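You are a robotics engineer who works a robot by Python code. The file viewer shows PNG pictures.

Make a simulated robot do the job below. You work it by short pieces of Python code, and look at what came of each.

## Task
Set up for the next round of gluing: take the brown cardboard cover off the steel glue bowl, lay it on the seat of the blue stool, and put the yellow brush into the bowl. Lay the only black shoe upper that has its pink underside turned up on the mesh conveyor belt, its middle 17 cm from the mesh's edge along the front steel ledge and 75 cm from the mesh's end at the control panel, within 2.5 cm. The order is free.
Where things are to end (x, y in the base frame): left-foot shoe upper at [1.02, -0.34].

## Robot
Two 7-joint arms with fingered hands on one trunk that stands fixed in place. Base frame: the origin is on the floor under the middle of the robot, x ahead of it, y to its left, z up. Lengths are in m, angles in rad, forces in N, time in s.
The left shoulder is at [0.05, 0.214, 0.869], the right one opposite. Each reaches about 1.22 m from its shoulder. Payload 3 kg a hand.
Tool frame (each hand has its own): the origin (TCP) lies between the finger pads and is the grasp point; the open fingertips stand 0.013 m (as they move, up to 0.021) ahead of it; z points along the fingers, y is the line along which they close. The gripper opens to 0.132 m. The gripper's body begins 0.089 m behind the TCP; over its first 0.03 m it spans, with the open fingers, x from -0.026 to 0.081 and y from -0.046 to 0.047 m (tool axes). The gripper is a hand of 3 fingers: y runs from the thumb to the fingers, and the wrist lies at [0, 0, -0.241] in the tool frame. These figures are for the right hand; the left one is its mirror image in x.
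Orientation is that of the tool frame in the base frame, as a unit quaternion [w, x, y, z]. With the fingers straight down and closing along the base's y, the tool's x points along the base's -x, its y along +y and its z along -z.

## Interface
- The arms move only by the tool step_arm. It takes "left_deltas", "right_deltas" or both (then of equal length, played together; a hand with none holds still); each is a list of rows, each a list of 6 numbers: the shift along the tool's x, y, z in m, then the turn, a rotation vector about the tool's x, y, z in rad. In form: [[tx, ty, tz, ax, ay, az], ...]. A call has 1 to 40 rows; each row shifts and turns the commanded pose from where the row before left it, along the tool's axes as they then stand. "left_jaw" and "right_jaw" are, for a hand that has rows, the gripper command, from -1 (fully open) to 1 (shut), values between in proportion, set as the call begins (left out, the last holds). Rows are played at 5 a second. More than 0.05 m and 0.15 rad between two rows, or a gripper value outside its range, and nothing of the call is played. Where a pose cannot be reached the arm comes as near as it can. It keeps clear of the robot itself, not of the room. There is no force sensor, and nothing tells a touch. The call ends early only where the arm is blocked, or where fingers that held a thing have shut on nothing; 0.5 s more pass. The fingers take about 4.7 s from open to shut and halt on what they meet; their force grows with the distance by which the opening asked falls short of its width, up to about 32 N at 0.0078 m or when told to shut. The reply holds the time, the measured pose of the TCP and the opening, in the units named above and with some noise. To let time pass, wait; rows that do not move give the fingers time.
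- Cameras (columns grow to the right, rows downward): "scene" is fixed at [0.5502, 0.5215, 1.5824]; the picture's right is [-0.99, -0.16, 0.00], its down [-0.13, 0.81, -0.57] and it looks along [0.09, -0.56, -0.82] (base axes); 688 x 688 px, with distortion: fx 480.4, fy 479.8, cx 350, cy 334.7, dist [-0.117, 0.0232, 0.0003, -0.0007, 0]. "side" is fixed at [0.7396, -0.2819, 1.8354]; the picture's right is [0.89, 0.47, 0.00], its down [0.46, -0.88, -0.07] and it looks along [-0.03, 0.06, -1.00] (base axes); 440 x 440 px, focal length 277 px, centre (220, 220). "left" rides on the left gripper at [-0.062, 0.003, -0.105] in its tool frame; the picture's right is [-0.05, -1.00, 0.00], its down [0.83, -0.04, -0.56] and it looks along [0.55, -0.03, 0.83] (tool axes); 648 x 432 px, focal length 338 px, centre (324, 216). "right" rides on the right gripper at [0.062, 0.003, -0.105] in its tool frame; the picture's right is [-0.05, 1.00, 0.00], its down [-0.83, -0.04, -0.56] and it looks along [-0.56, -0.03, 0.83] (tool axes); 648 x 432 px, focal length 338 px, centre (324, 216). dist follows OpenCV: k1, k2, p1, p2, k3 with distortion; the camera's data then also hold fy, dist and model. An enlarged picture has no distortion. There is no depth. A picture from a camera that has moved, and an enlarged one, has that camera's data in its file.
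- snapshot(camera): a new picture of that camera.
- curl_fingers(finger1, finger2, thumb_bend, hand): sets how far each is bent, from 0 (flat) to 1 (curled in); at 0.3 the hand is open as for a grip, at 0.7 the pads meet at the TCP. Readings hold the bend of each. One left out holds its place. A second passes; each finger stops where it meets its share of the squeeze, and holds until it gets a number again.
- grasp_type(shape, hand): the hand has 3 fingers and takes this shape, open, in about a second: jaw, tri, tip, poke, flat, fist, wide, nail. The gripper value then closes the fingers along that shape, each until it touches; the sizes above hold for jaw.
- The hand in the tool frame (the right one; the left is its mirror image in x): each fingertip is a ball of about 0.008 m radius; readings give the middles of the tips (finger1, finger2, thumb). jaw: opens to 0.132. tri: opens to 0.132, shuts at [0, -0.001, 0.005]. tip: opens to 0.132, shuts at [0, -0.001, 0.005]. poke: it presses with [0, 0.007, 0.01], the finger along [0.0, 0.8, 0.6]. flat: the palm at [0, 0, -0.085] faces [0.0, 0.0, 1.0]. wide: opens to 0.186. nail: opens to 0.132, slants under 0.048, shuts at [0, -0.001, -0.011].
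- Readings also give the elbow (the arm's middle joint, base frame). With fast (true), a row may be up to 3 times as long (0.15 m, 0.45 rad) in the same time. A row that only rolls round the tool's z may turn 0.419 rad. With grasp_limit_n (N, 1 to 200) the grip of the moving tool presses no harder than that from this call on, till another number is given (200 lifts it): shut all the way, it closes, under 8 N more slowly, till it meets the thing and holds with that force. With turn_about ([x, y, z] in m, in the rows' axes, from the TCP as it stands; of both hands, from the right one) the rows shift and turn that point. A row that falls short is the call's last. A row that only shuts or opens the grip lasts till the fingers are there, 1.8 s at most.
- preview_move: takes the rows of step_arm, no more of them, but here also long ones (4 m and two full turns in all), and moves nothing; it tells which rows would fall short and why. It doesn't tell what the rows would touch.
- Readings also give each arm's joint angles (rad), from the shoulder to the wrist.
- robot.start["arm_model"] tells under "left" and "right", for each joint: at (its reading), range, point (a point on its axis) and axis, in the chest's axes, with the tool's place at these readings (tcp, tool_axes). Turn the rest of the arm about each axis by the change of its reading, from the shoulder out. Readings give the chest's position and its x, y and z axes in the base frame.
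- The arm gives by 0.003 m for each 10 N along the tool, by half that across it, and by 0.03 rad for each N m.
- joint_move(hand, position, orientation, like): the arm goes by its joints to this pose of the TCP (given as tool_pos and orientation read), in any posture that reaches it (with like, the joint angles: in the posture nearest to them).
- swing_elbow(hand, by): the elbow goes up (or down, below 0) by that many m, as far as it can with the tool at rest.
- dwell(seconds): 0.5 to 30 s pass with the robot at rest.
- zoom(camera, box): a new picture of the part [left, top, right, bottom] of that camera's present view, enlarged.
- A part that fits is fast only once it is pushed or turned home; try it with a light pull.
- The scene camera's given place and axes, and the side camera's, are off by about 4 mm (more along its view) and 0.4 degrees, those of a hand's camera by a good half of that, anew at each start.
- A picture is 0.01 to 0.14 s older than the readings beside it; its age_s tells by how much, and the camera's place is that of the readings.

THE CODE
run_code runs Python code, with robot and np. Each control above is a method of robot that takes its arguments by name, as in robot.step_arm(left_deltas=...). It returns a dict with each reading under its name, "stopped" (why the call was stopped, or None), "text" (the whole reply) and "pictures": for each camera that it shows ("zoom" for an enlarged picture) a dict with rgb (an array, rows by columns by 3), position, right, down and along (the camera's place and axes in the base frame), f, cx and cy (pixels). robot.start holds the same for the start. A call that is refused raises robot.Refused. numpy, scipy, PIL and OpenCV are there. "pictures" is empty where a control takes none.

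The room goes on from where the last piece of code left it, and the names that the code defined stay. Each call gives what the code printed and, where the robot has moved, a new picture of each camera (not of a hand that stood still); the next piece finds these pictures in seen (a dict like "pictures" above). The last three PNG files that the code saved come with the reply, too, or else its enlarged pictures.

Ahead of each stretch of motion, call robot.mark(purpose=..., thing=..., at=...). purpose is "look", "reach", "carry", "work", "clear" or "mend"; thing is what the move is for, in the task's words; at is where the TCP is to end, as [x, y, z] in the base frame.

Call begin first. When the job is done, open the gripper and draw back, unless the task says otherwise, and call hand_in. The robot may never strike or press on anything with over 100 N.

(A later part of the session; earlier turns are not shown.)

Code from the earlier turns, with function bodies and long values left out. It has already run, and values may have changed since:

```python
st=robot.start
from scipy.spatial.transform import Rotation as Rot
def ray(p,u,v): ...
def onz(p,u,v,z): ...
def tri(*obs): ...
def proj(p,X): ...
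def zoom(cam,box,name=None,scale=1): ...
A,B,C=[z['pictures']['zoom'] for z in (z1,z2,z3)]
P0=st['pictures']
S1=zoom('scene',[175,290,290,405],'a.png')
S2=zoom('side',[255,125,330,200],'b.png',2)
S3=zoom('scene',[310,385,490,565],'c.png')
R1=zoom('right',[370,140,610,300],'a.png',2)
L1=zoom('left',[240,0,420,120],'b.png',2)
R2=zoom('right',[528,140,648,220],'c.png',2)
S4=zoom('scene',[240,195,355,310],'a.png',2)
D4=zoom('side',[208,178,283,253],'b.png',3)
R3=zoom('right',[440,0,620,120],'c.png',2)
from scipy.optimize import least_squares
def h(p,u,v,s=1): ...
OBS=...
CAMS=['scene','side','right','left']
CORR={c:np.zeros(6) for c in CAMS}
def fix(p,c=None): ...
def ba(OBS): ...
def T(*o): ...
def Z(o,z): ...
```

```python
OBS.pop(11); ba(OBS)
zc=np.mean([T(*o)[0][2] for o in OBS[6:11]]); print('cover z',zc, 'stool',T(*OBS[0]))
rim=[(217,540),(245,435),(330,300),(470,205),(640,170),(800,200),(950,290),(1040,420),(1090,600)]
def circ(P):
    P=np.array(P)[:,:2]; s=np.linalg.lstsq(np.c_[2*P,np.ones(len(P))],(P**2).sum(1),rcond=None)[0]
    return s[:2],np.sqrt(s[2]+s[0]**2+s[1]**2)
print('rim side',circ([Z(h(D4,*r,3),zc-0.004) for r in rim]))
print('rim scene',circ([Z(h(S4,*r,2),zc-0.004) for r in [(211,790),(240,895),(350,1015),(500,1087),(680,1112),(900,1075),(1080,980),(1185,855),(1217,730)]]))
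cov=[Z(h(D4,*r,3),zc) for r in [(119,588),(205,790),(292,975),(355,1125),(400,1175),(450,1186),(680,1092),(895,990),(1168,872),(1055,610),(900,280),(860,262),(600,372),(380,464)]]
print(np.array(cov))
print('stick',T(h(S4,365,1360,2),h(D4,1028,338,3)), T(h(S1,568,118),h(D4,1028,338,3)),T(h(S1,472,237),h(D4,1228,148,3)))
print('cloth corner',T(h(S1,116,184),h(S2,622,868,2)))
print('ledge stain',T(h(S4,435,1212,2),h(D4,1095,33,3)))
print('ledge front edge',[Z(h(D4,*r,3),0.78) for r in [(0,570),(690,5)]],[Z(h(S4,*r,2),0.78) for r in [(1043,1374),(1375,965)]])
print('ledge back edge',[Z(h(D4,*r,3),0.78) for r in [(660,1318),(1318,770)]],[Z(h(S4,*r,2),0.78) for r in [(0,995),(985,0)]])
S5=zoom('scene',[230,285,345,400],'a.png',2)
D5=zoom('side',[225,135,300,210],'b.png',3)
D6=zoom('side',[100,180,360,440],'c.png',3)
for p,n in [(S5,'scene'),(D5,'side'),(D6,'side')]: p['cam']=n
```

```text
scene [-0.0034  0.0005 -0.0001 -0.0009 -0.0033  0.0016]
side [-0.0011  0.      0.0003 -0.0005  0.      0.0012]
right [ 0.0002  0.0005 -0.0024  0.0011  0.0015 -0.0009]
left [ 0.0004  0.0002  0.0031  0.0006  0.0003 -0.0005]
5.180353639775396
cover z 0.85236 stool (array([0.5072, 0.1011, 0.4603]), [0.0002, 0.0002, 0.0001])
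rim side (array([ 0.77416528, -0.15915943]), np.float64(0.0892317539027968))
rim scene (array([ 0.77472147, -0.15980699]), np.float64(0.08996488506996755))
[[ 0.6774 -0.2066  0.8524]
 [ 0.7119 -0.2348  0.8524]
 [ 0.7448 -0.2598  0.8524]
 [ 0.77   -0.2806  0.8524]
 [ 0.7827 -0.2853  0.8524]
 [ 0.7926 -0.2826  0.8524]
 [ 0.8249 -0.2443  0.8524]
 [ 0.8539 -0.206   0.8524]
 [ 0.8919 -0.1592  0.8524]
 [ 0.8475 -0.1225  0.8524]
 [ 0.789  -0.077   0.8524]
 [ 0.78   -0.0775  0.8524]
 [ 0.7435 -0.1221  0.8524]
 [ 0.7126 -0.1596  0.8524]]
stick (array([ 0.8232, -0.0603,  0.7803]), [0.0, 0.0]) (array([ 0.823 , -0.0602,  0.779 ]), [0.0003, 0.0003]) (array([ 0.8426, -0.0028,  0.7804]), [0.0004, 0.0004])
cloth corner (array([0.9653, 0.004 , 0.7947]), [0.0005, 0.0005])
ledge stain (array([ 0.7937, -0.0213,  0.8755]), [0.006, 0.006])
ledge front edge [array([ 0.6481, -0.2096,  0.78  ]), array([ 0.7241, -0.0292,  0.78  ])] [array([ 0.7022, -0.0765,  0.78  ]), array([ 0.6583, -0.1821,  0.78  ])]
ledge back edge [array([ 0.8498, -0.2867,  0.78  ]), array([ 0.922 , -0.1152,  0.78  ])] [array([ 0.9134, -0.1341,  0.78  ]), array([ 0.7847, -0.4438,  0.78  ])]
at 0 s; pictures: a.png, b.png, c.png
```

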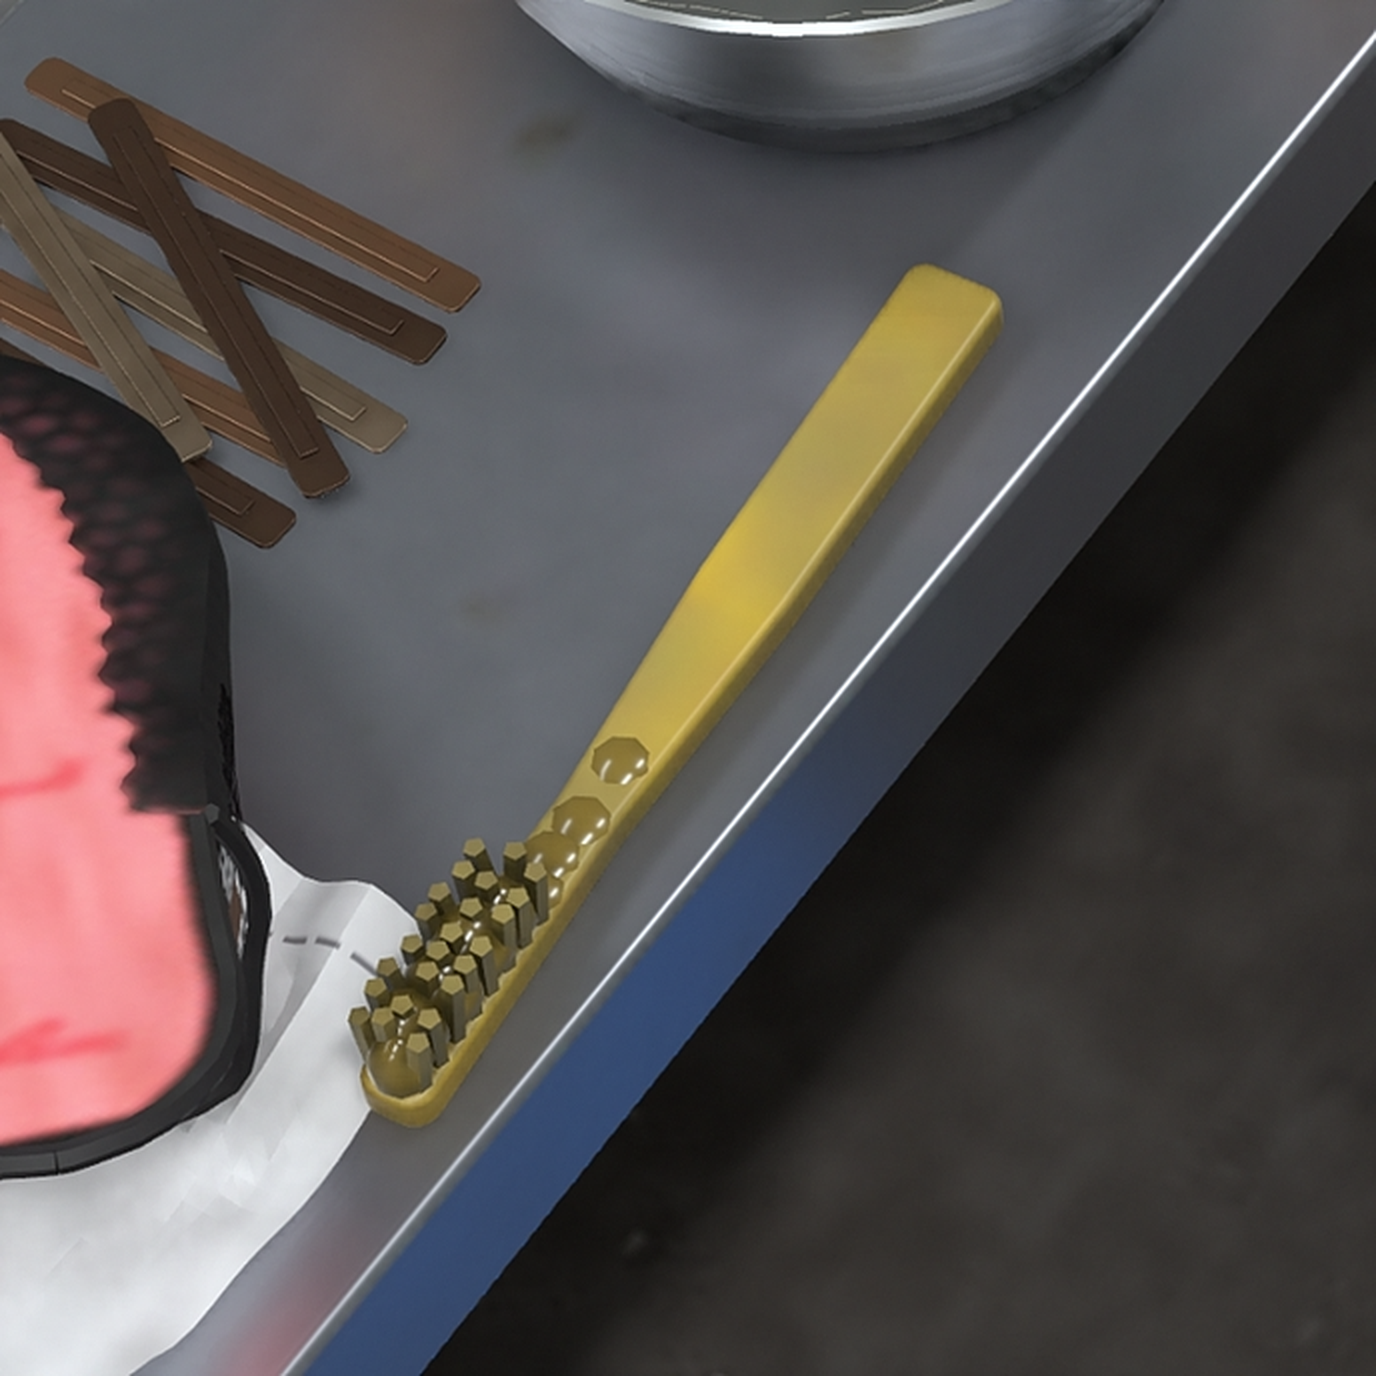

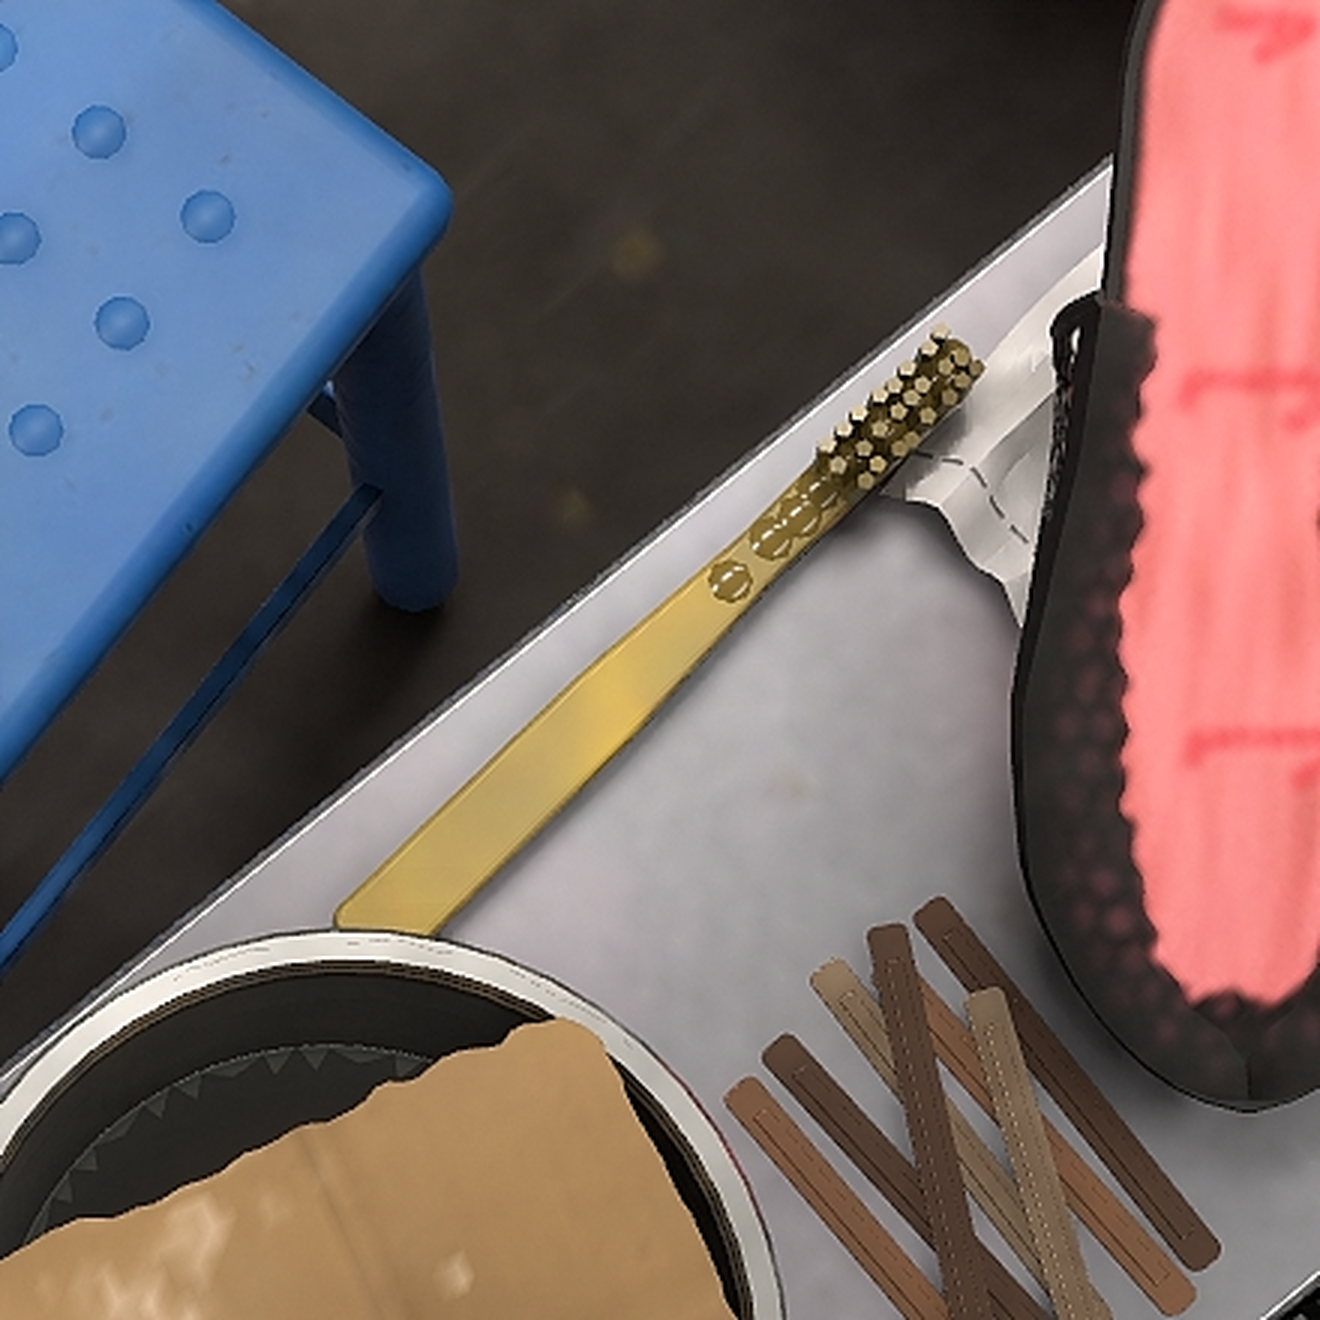

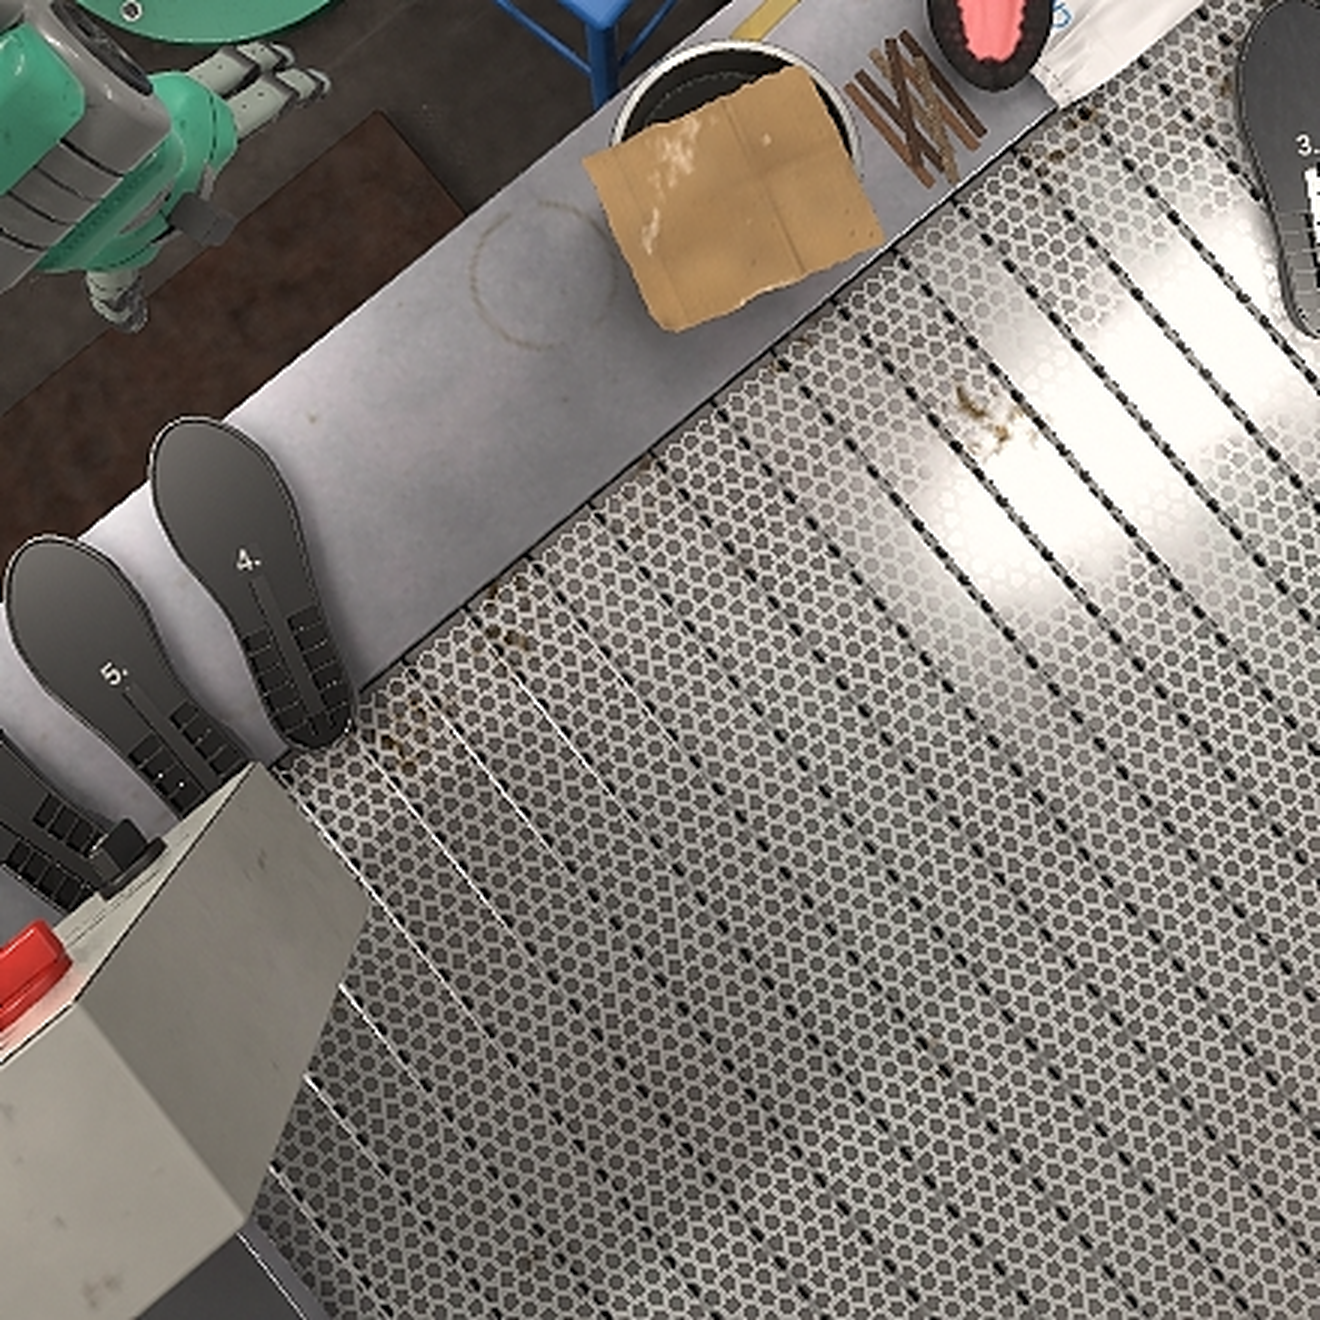

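```python
print('stain',T(h(S5,478,606,2),h(D5,791,788,3)))
print('blob',T(h(S5,621,761,2),h(D5,729,581,3)))
print('brush end corner',T(h(S5,1000,300,2),h(D5,335,920,3)))
for r in [(335,920),(440,930),(585,665),(640,725),(705,565),(745,610),(935,330),(980,370)]: print('brush',Z(h(D5,*r,3),0.788))
for r in [(915,265),(998,298),(705,565),(785,605),(590,745),(660,770),(362,1075),(425,1110)]: print('brushS',Z(h(S5,*r,2),0.788))
print('mesh stain',T(h(A,70,184),h(D6,966,403,3)),T(h(A,115,203),h(D6,962,392,3)))
S6=zoom('scene',[140,0,420,280],'a.png',2); S6['cam']='scene'
a=np.array([0.8498,-0.2867]); b=np.array([0.922,-0.1152]); e=(b-a)/np.linalg.norm(b-a); n=np.array([e[1],-e[0]])
print(e,n,(np.array([1.02,-0.34])-a)@n)
for r in [(167,38),(280,70),(400,105)]:
    q=Z(h(P0['scene'],*r),0.775); print(q,(np.array([1.02,-0.34])-q[:2])@e)
print('shoe')
for o in [(h(S1,328,495),h(S2,522,135,2)),(h(S1,360,547),h(S2,506,48,2)),(h(S1,371,354),h(S2,440,385,2)),(h(S1,327,243),h(S2,444,620,2)),(h(S1,232,260),h(S2,542,611,2)),(h(S1,398,373),h(S2,417,326,2)),(h(S1,275,396),h(S2,547,325,2)),(h(S1,437,374),h(S2,380,315,2)),(h(S1,258,150),h(S2,480,845,2)),(h(S1,463,420),h(S2,353,335,2))]:
    print(T(*o))
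```

```text
stain (array([0.805 , 0.0066, 0.78  ]), [0.0005, 0.0005])
blob (array([0.7713, 0.0386, 0.7884]), [0.0001, 0.0001])
brush end corner (array([ 0.7293, -0.0673,  0.7862]), [0.0001, 0.0001])
brush [ 0.7294 -0.0676  0.788 ]
brush [ 0.7506 -0.059   0.788 ]
brush [0.7519 0.0076 0.788 ]
brush [0.7685 0.0014 0.788 ]
brush [0.765  0.0394 0.788 ]
brush [0.7772 0.0346 0.788 ]
brush [0.7858 0.1094 0.788 ]
brush [0.7986 0.106  0.788 ]
brushS [ 0.7452 -0.0712  0.788 ]
brushS [ 0.7293 -0.0663  0.788 ]
brushS [ 0.767  -0.0025  0.788 ]
brushS [0.7517 0.0034 0.788 ]
brushS [0.7774 0.0361 0.788 ]
brushS [0.7648 0.0391 0.788 ]
brushS [0.7983 0.1032 0.788 ]
brushS [0.7866 0.1079 0.788 ]
mesh stain (array([ 1.0234, -0.2248,  0.7854]), [0.0147, 0.0147]) (array([ 1.0077, -0.2226,  0.7726]), [0.0018, 0.0018])
[0.38800895 0.92165561] [ 0.92165561 -0.38800895] 0.17754666107185493
[ 1.5935 -1.3293  0.775 ] 0.6892707585674979
[ 1.0665 -1.0996  0.775 ] 0.6820471819934492
[ 0.6291 -0.924   0.775 ] 0.6899195718694251
shoe
(array([0.8196, 0.1613, 0.8881]), [0.0002, 0.0002])
(array([0.8031, 0.1795, 0.895 ]), [0.0001, 0.0001])
(array([0.8346, 0.0943, 0.8559]), [0.0009, 0.0009])
(array([0.8722, 0.0385, 0.8284]), [0.0008, 0.0008])
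(array([0.8977, 0.0535, 0.8342]), [0.0003, 0.0003])
(array([0.8203, 0.1045, 0.8644]), [0.0001, 0.0001])
(array([0.8537, 0.1209, 0.8688]), [0.0009, 0.0009])
(array([0.8088, 0.1026, 0.8637]), [0.0001, 0.0001])
(array([ 0.9189, -0.013 ,  0.8019]), [0.0007, 0.0007])
(array([0.8056, 0.1029, 0.8382]), [0.0004, 0.0004])
at 0 s; pictures: a.png
```

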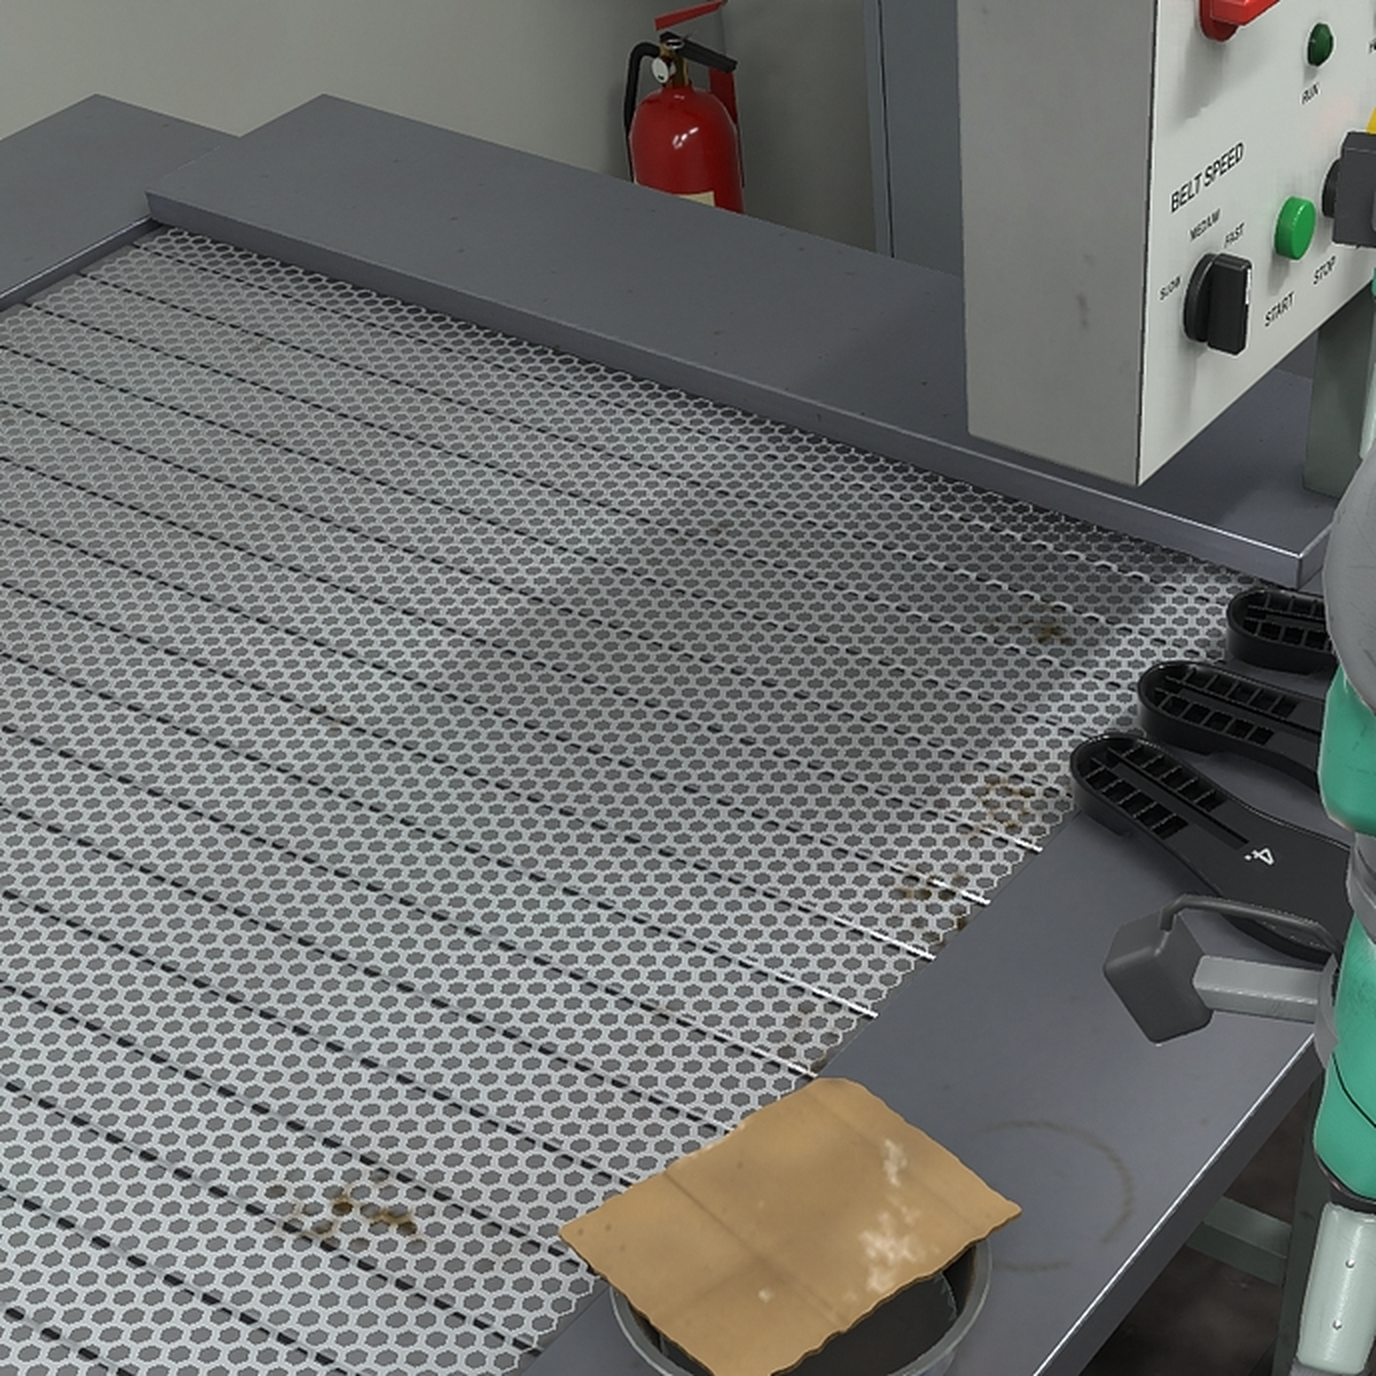

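```python
S7=zoom('scene',[150,190,265,305],'a.png',2); S7['cam']='scene'
D7=zoom('side',[255,225,330,300],'b.png',3); D7['cam']='side'
S8=zoom('scene',[300,50,415,165],'c.png',2); S8['cam']='scene'
for r in [(170,226),(700,397),(1260,578)]:
    for z in (0.76,0.77):
        q=Z(h(S6,*r,2),z); print(q,(np.array([1.02,-0.34])-q[:2])@e)
for r in [(255,1228),(325,1318)]:
    for z in (0.8,0.82):
        q=Z(h(D6,*r,3),z); print(q,(np.array([1.02,-0.34])-q[:2])@e)
for r in [(148,192),(1300,558)]:
    for z in (0.8,0.82):
        q=Z(h(S6,*r,2),z); print(q,(np.array([1.02,-0.34])-q[:2])@e,(q[:2]-a)@n)
```

```text
[ 1.5935 -1.3364  0.76  ] 0.6958145133682201
[ 1.5808 -1.3137  0.77  ] 0.6798206447688878
[ 1.0782 -1.1226  0.76  ] 0.6987055562233891
[ 1.0719 -1.1026  0.77  ] 0.6827169004866664
[ 0.628  -0.9354  0.76  ] 0.7008532556185854
[ 0.6271 -0.9177  0.77  ] 0.6848891594510651
[ 0.821  -0.9792  0.8   ] 0.6663360440146286
[ 0.8194 -0.9657  0.82  ] 0.6545145076554183
[ 0.8935 -1.0094  0.8   ] 0.6660393945135406
[ 0.8905 -0.9954  0.82  ] 0.6543002428799042
[ 1.5845 -1.3017  0.8   ] 0.6673251443891802 1.0709694566540808
[ 1.5581 -1.2551  0.82  ] 0.6346194294125198 1.028556531644534
[ 0.6003 -0.8931  0.8   ] 0.6726150713801406 0.005335552974008172
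[ 0.5991 -0.8569  0.82  ] 0.6397167491911796 -0.009816357702580268
at 0 s; pictures: a.png, b.png, c.png
```

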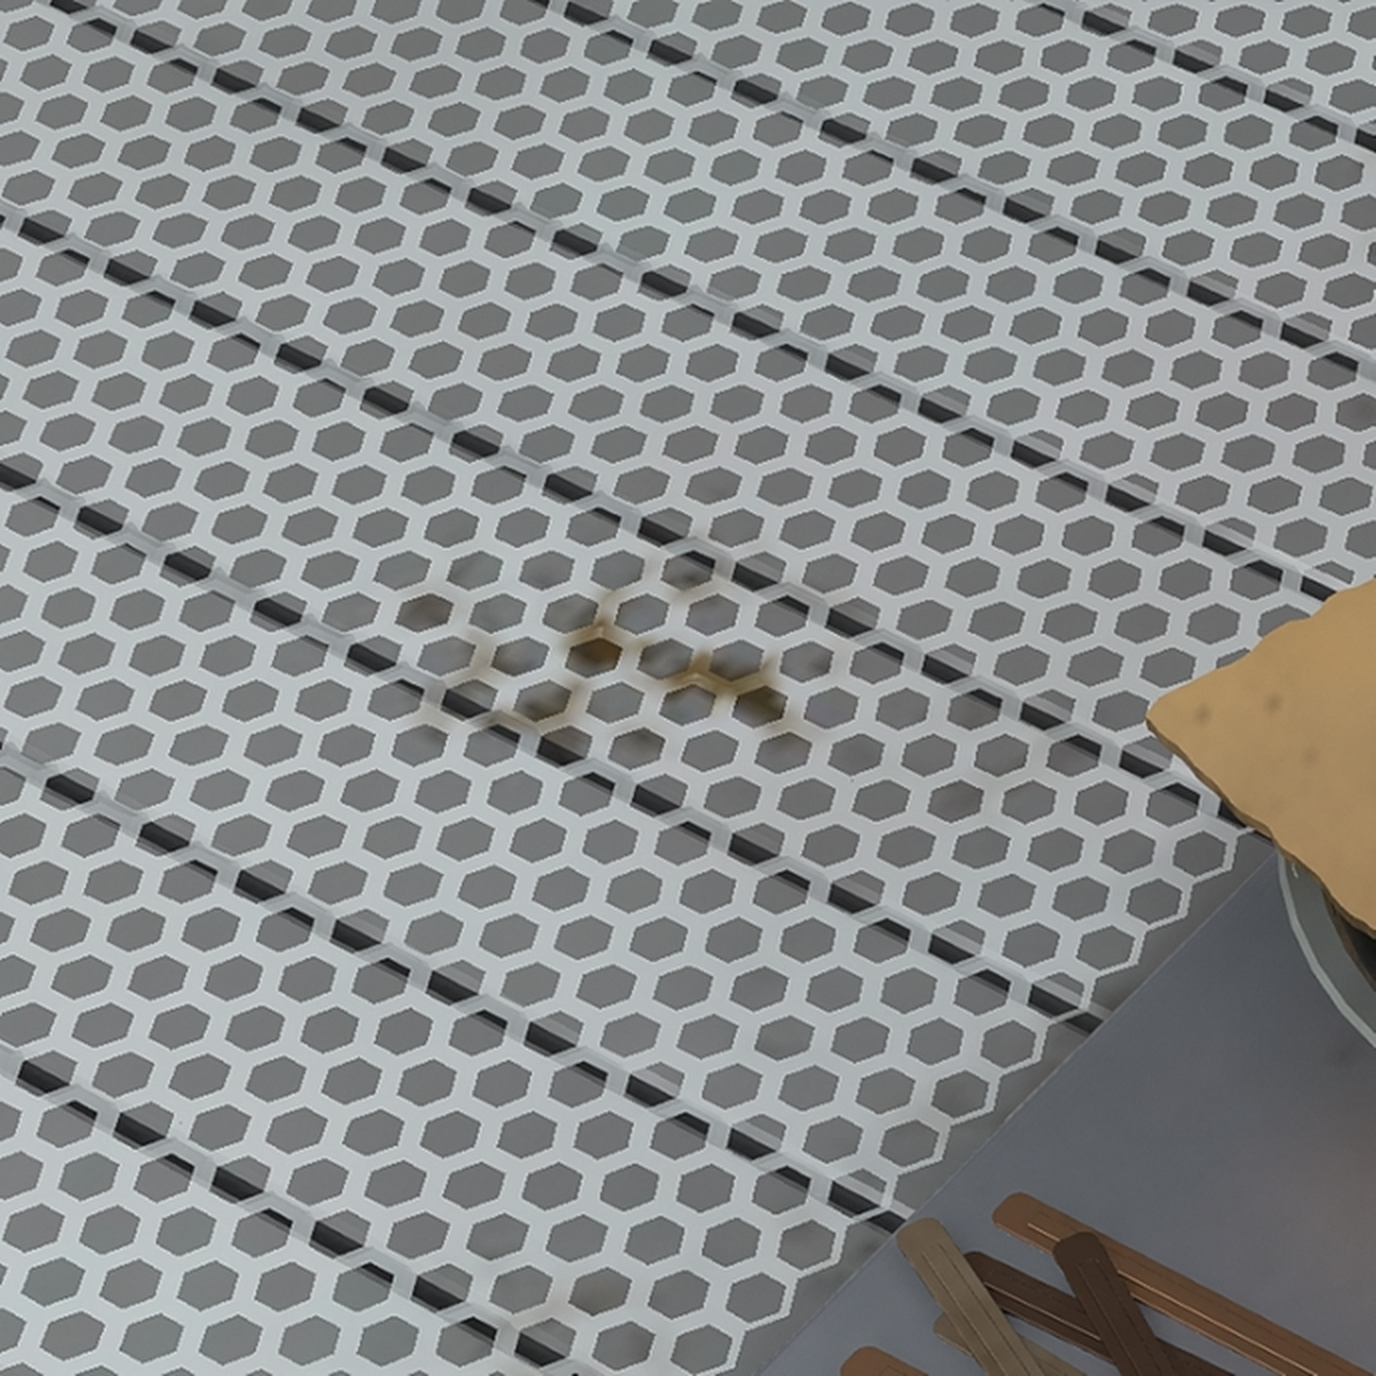

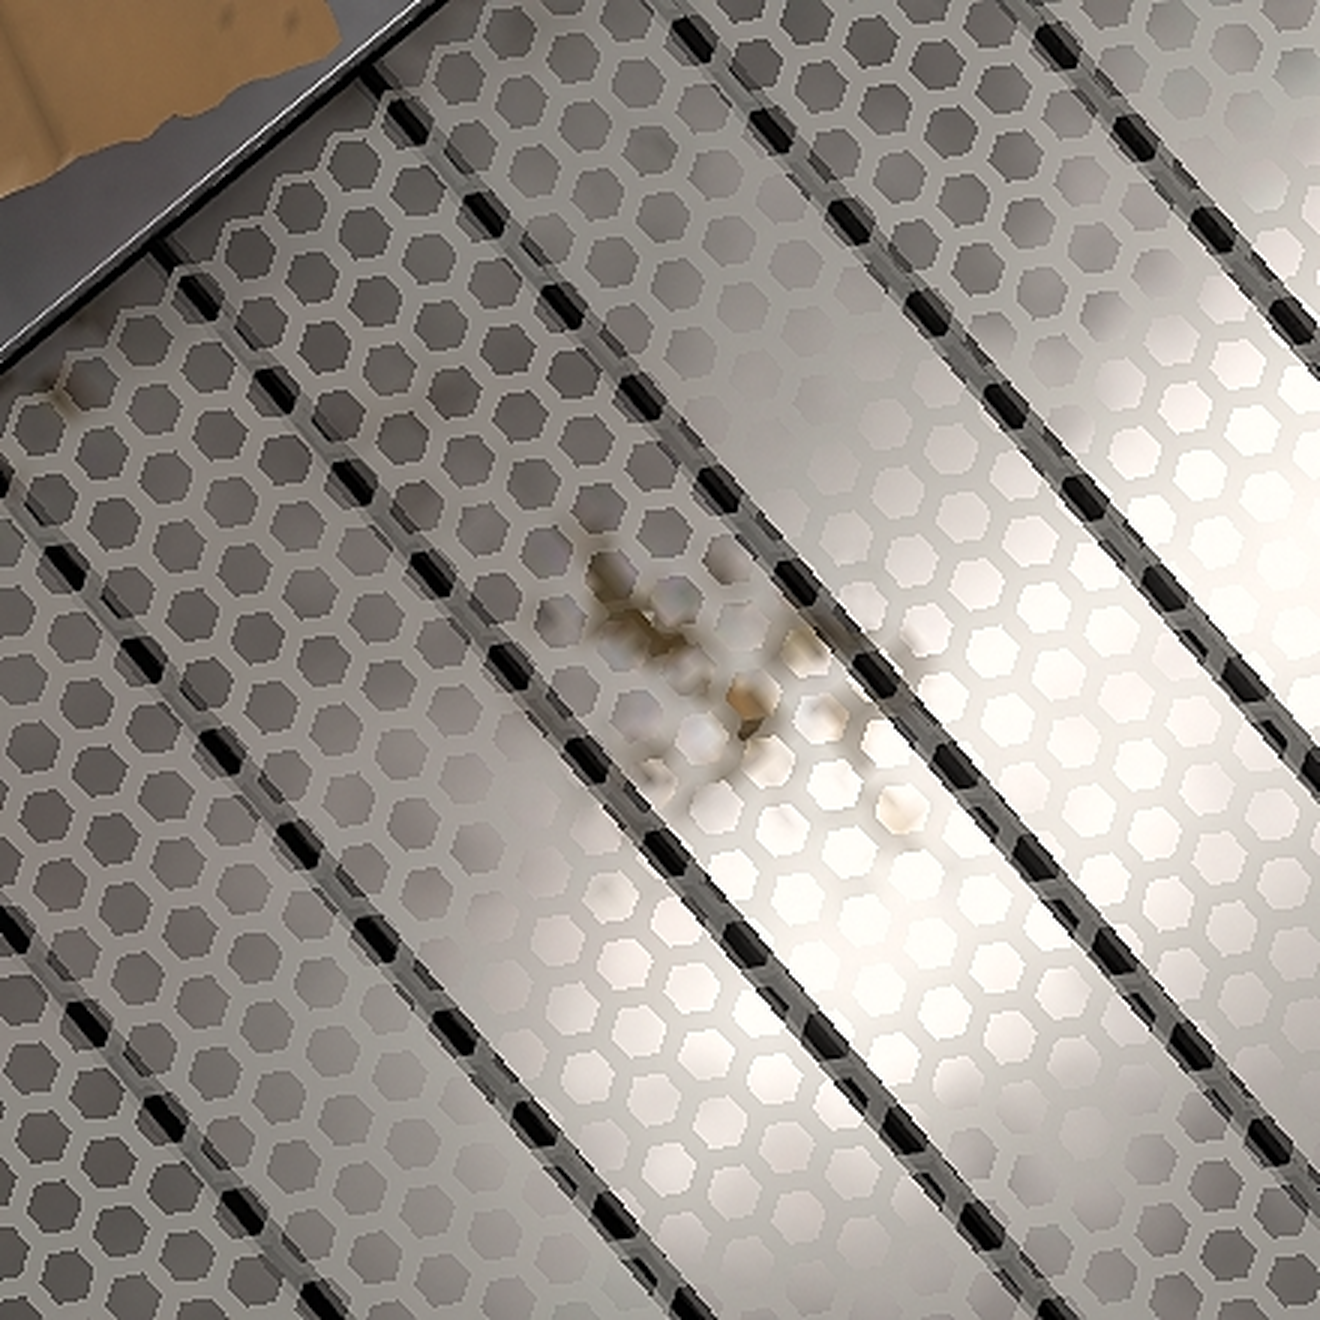

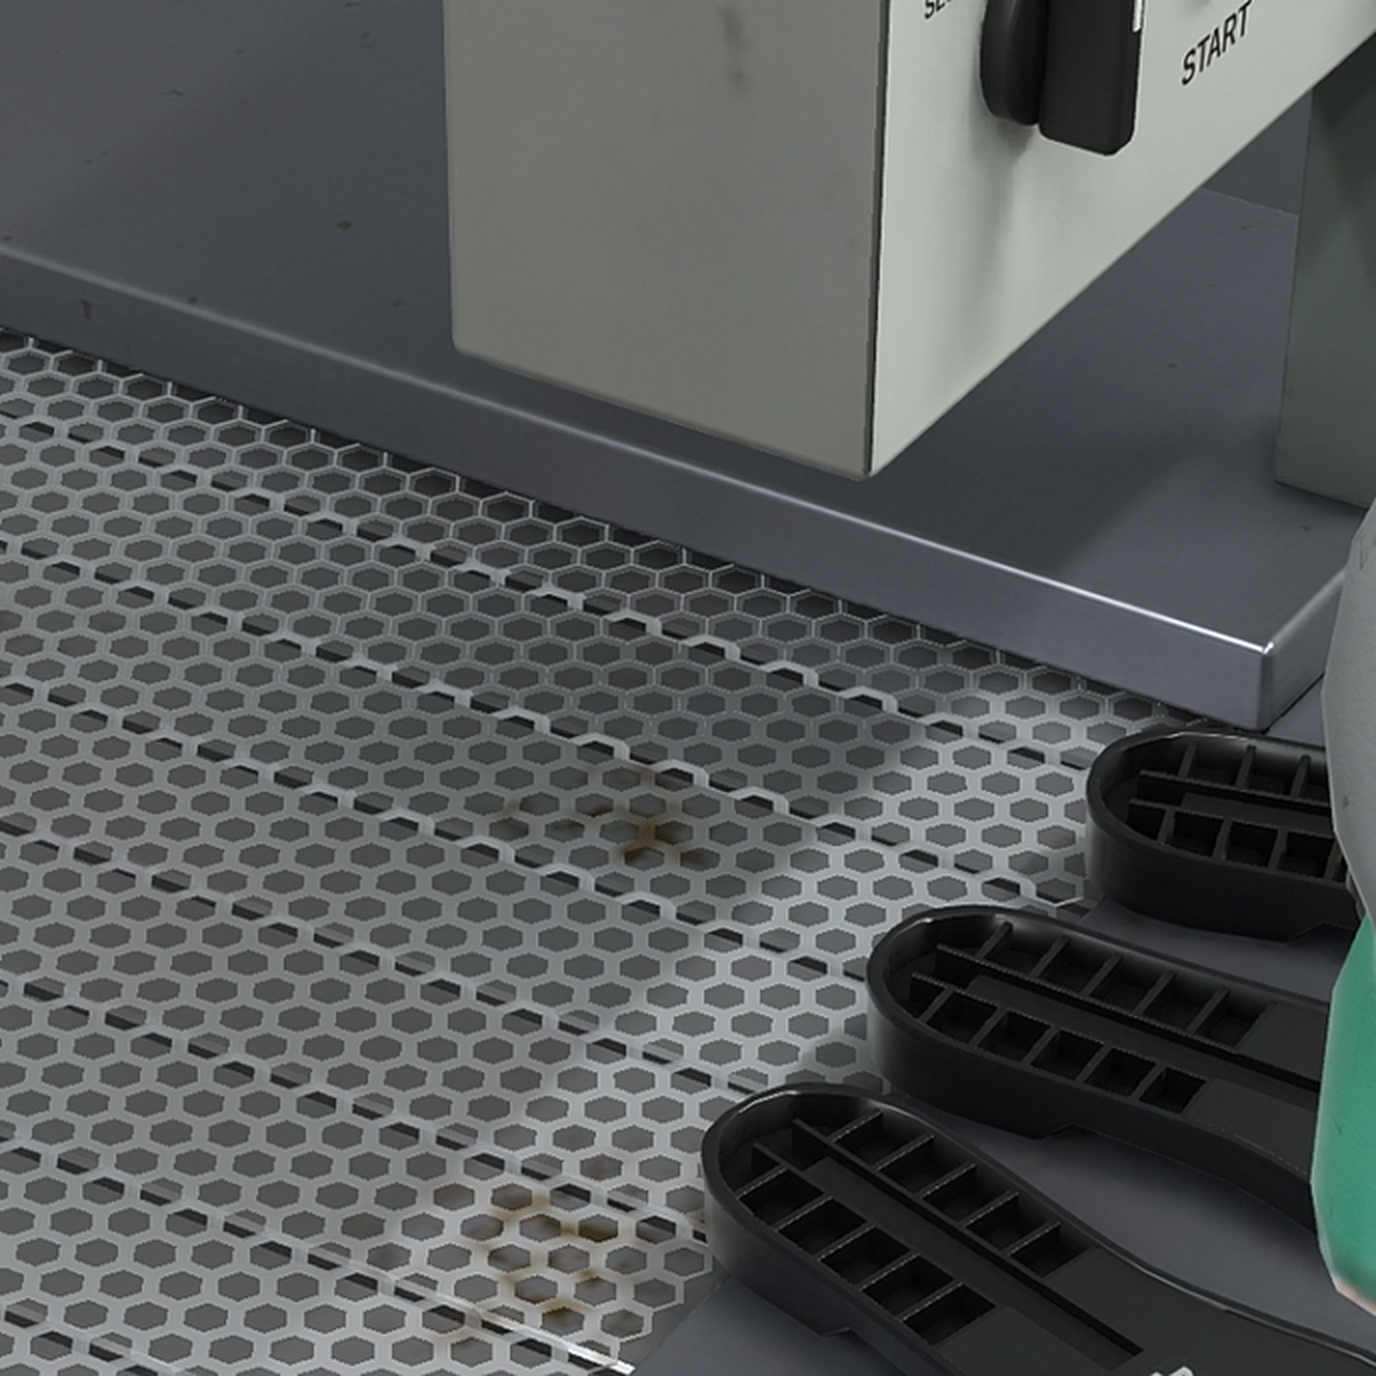

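```python
print('belt',T(h(S7,596,652,2),h(D7,752,708,3)),T(h(S7,427,610,2),h(D7,901,808,3)),T(h(S7,640,746,2),h(D7,727,560,3)))
def qR(q): return Rot.from_quat([q[1],q[2],q[3],q[0]]).as_matrix()
def Rq(R): q=Rot.from_matrix(R).as_quat(); return [float(q[3]),float(q[0]),float(q[1]),float(q[2])]
Rr=qR(st['right_orientation']); pr=np.array(st['right_tool_pos'])
def toolpt(p,u,v,x,R,t):
    o,d=ray(p,u,v); o=R.T@(o-t); d=R.T@d; return (o+d*(x-o[0])/d[0]).round(4)
for nm,(u,v),x in [('f1 dist',(562,157),0.024),('f1 mid',(597,222),0.025),('th dist',(100,207),0.012),('th mid',(81,271),0.013),('f1tip',(530,153),0.012),('thtip',(130,196),0)]:
    print(nm,toolpt(P0['right'],u,v,x,Rr,pr))
for t in st['right_fingertips']: print(proj(P0['right'],pr+Rr@np.array(t)))
AM=st['arm_model']; CH=np.array([0,0,0.9534])
def fk(hand,q,full=False):
    m=AM[hand]; R=np.eye(3); t=np.zeros(3); pts=[]
    for i in range(7):
        p=np.array(m['point'][i]); pts.append(R@p+t+CH)
        Ri=Rot.from_rotvec(np.array(m['axis'][i])*(q[i]-m['at'][i])).as_matrix()
        t=t+R@(p-Ri@p); R=R@Ri
    P=R@np.array(m['tcp'])+t+CH; Rt=R@np.array(m['tool_axes']).T
    return (P,Rt,np.array(pts)) if full else (P,Rt)
GR=np.array([1,3,2,4,1,3,1.])
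def ik(hand,P,R,q0,w=0.002):
    rg=np.array(AM[hand]['range']); q0=np.clip(q0,rg[:,0]+1e-4,rg[:,1]-1e-4)
    def res(q):
        p,r=fk(hand,q); return np.r_[p-P,0.3*Rot.from_matrix(r@R.T).as_rotvec(),w*(q-q0)*GR]
    s=least_squares(res,q0,bounds=(rg[:,0],rg[:,1])); return s.x,np.linalg.norm(s.fun[:6])
q=np.array(AM['right']['at'])
for j4 in np.linspace(-0.296,0.3,13):
    q[3]=j4; _,_,pts=fk('right',q,True); print(round(j4,3),np.linalg.norm(pts[5]-pts[1]).round(4))
zoom('side',[85,175,180,270],'a.png',2);zoom('side',[165,5,260,100],'b.png',2);zoom('scene',[345,160,525,340],'c.png',1)
```

```text
belt (array([ 1.0491, -0.2357,  0.7689]), [0.0001, 0.0001]) (array([ 1.0868, -0.24  ,  0.771 ]), [0.0, 0.0]) (array([ 1.0298, -0.2098,  0.7705]), [0.0001, 0.0001])
f1 dist [ 0.024   0.0614 -0.0241]
f1 mid [ 0.025   0.0503 -0.054 ]
th dist [ 0.012  -0.0677 -0.0187]
th mid [ 0.013  -0.0551 -0.0483]
f1tip [0.012  0.0713 0.0051]
thtip [ 0.     -0.0765  0.0089]
[535.64589684 152.40033178]
[519.12474185 209.6925026 ]
[125.93032742 202.522164  ]
-0.296 0.5962
-0.246 0.6263
-0.197 0.6507
-0.147 0.6691
-0.097 0.6813
-0.048 0.6872
0.002 0.6867
0.052 0.6798
0.101 0.6666
0.151 0.6473
0.201 0.622
0.25 0.5911
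0.3 0.555
at 0 s; pictures: a.png, b.png, c.png
```

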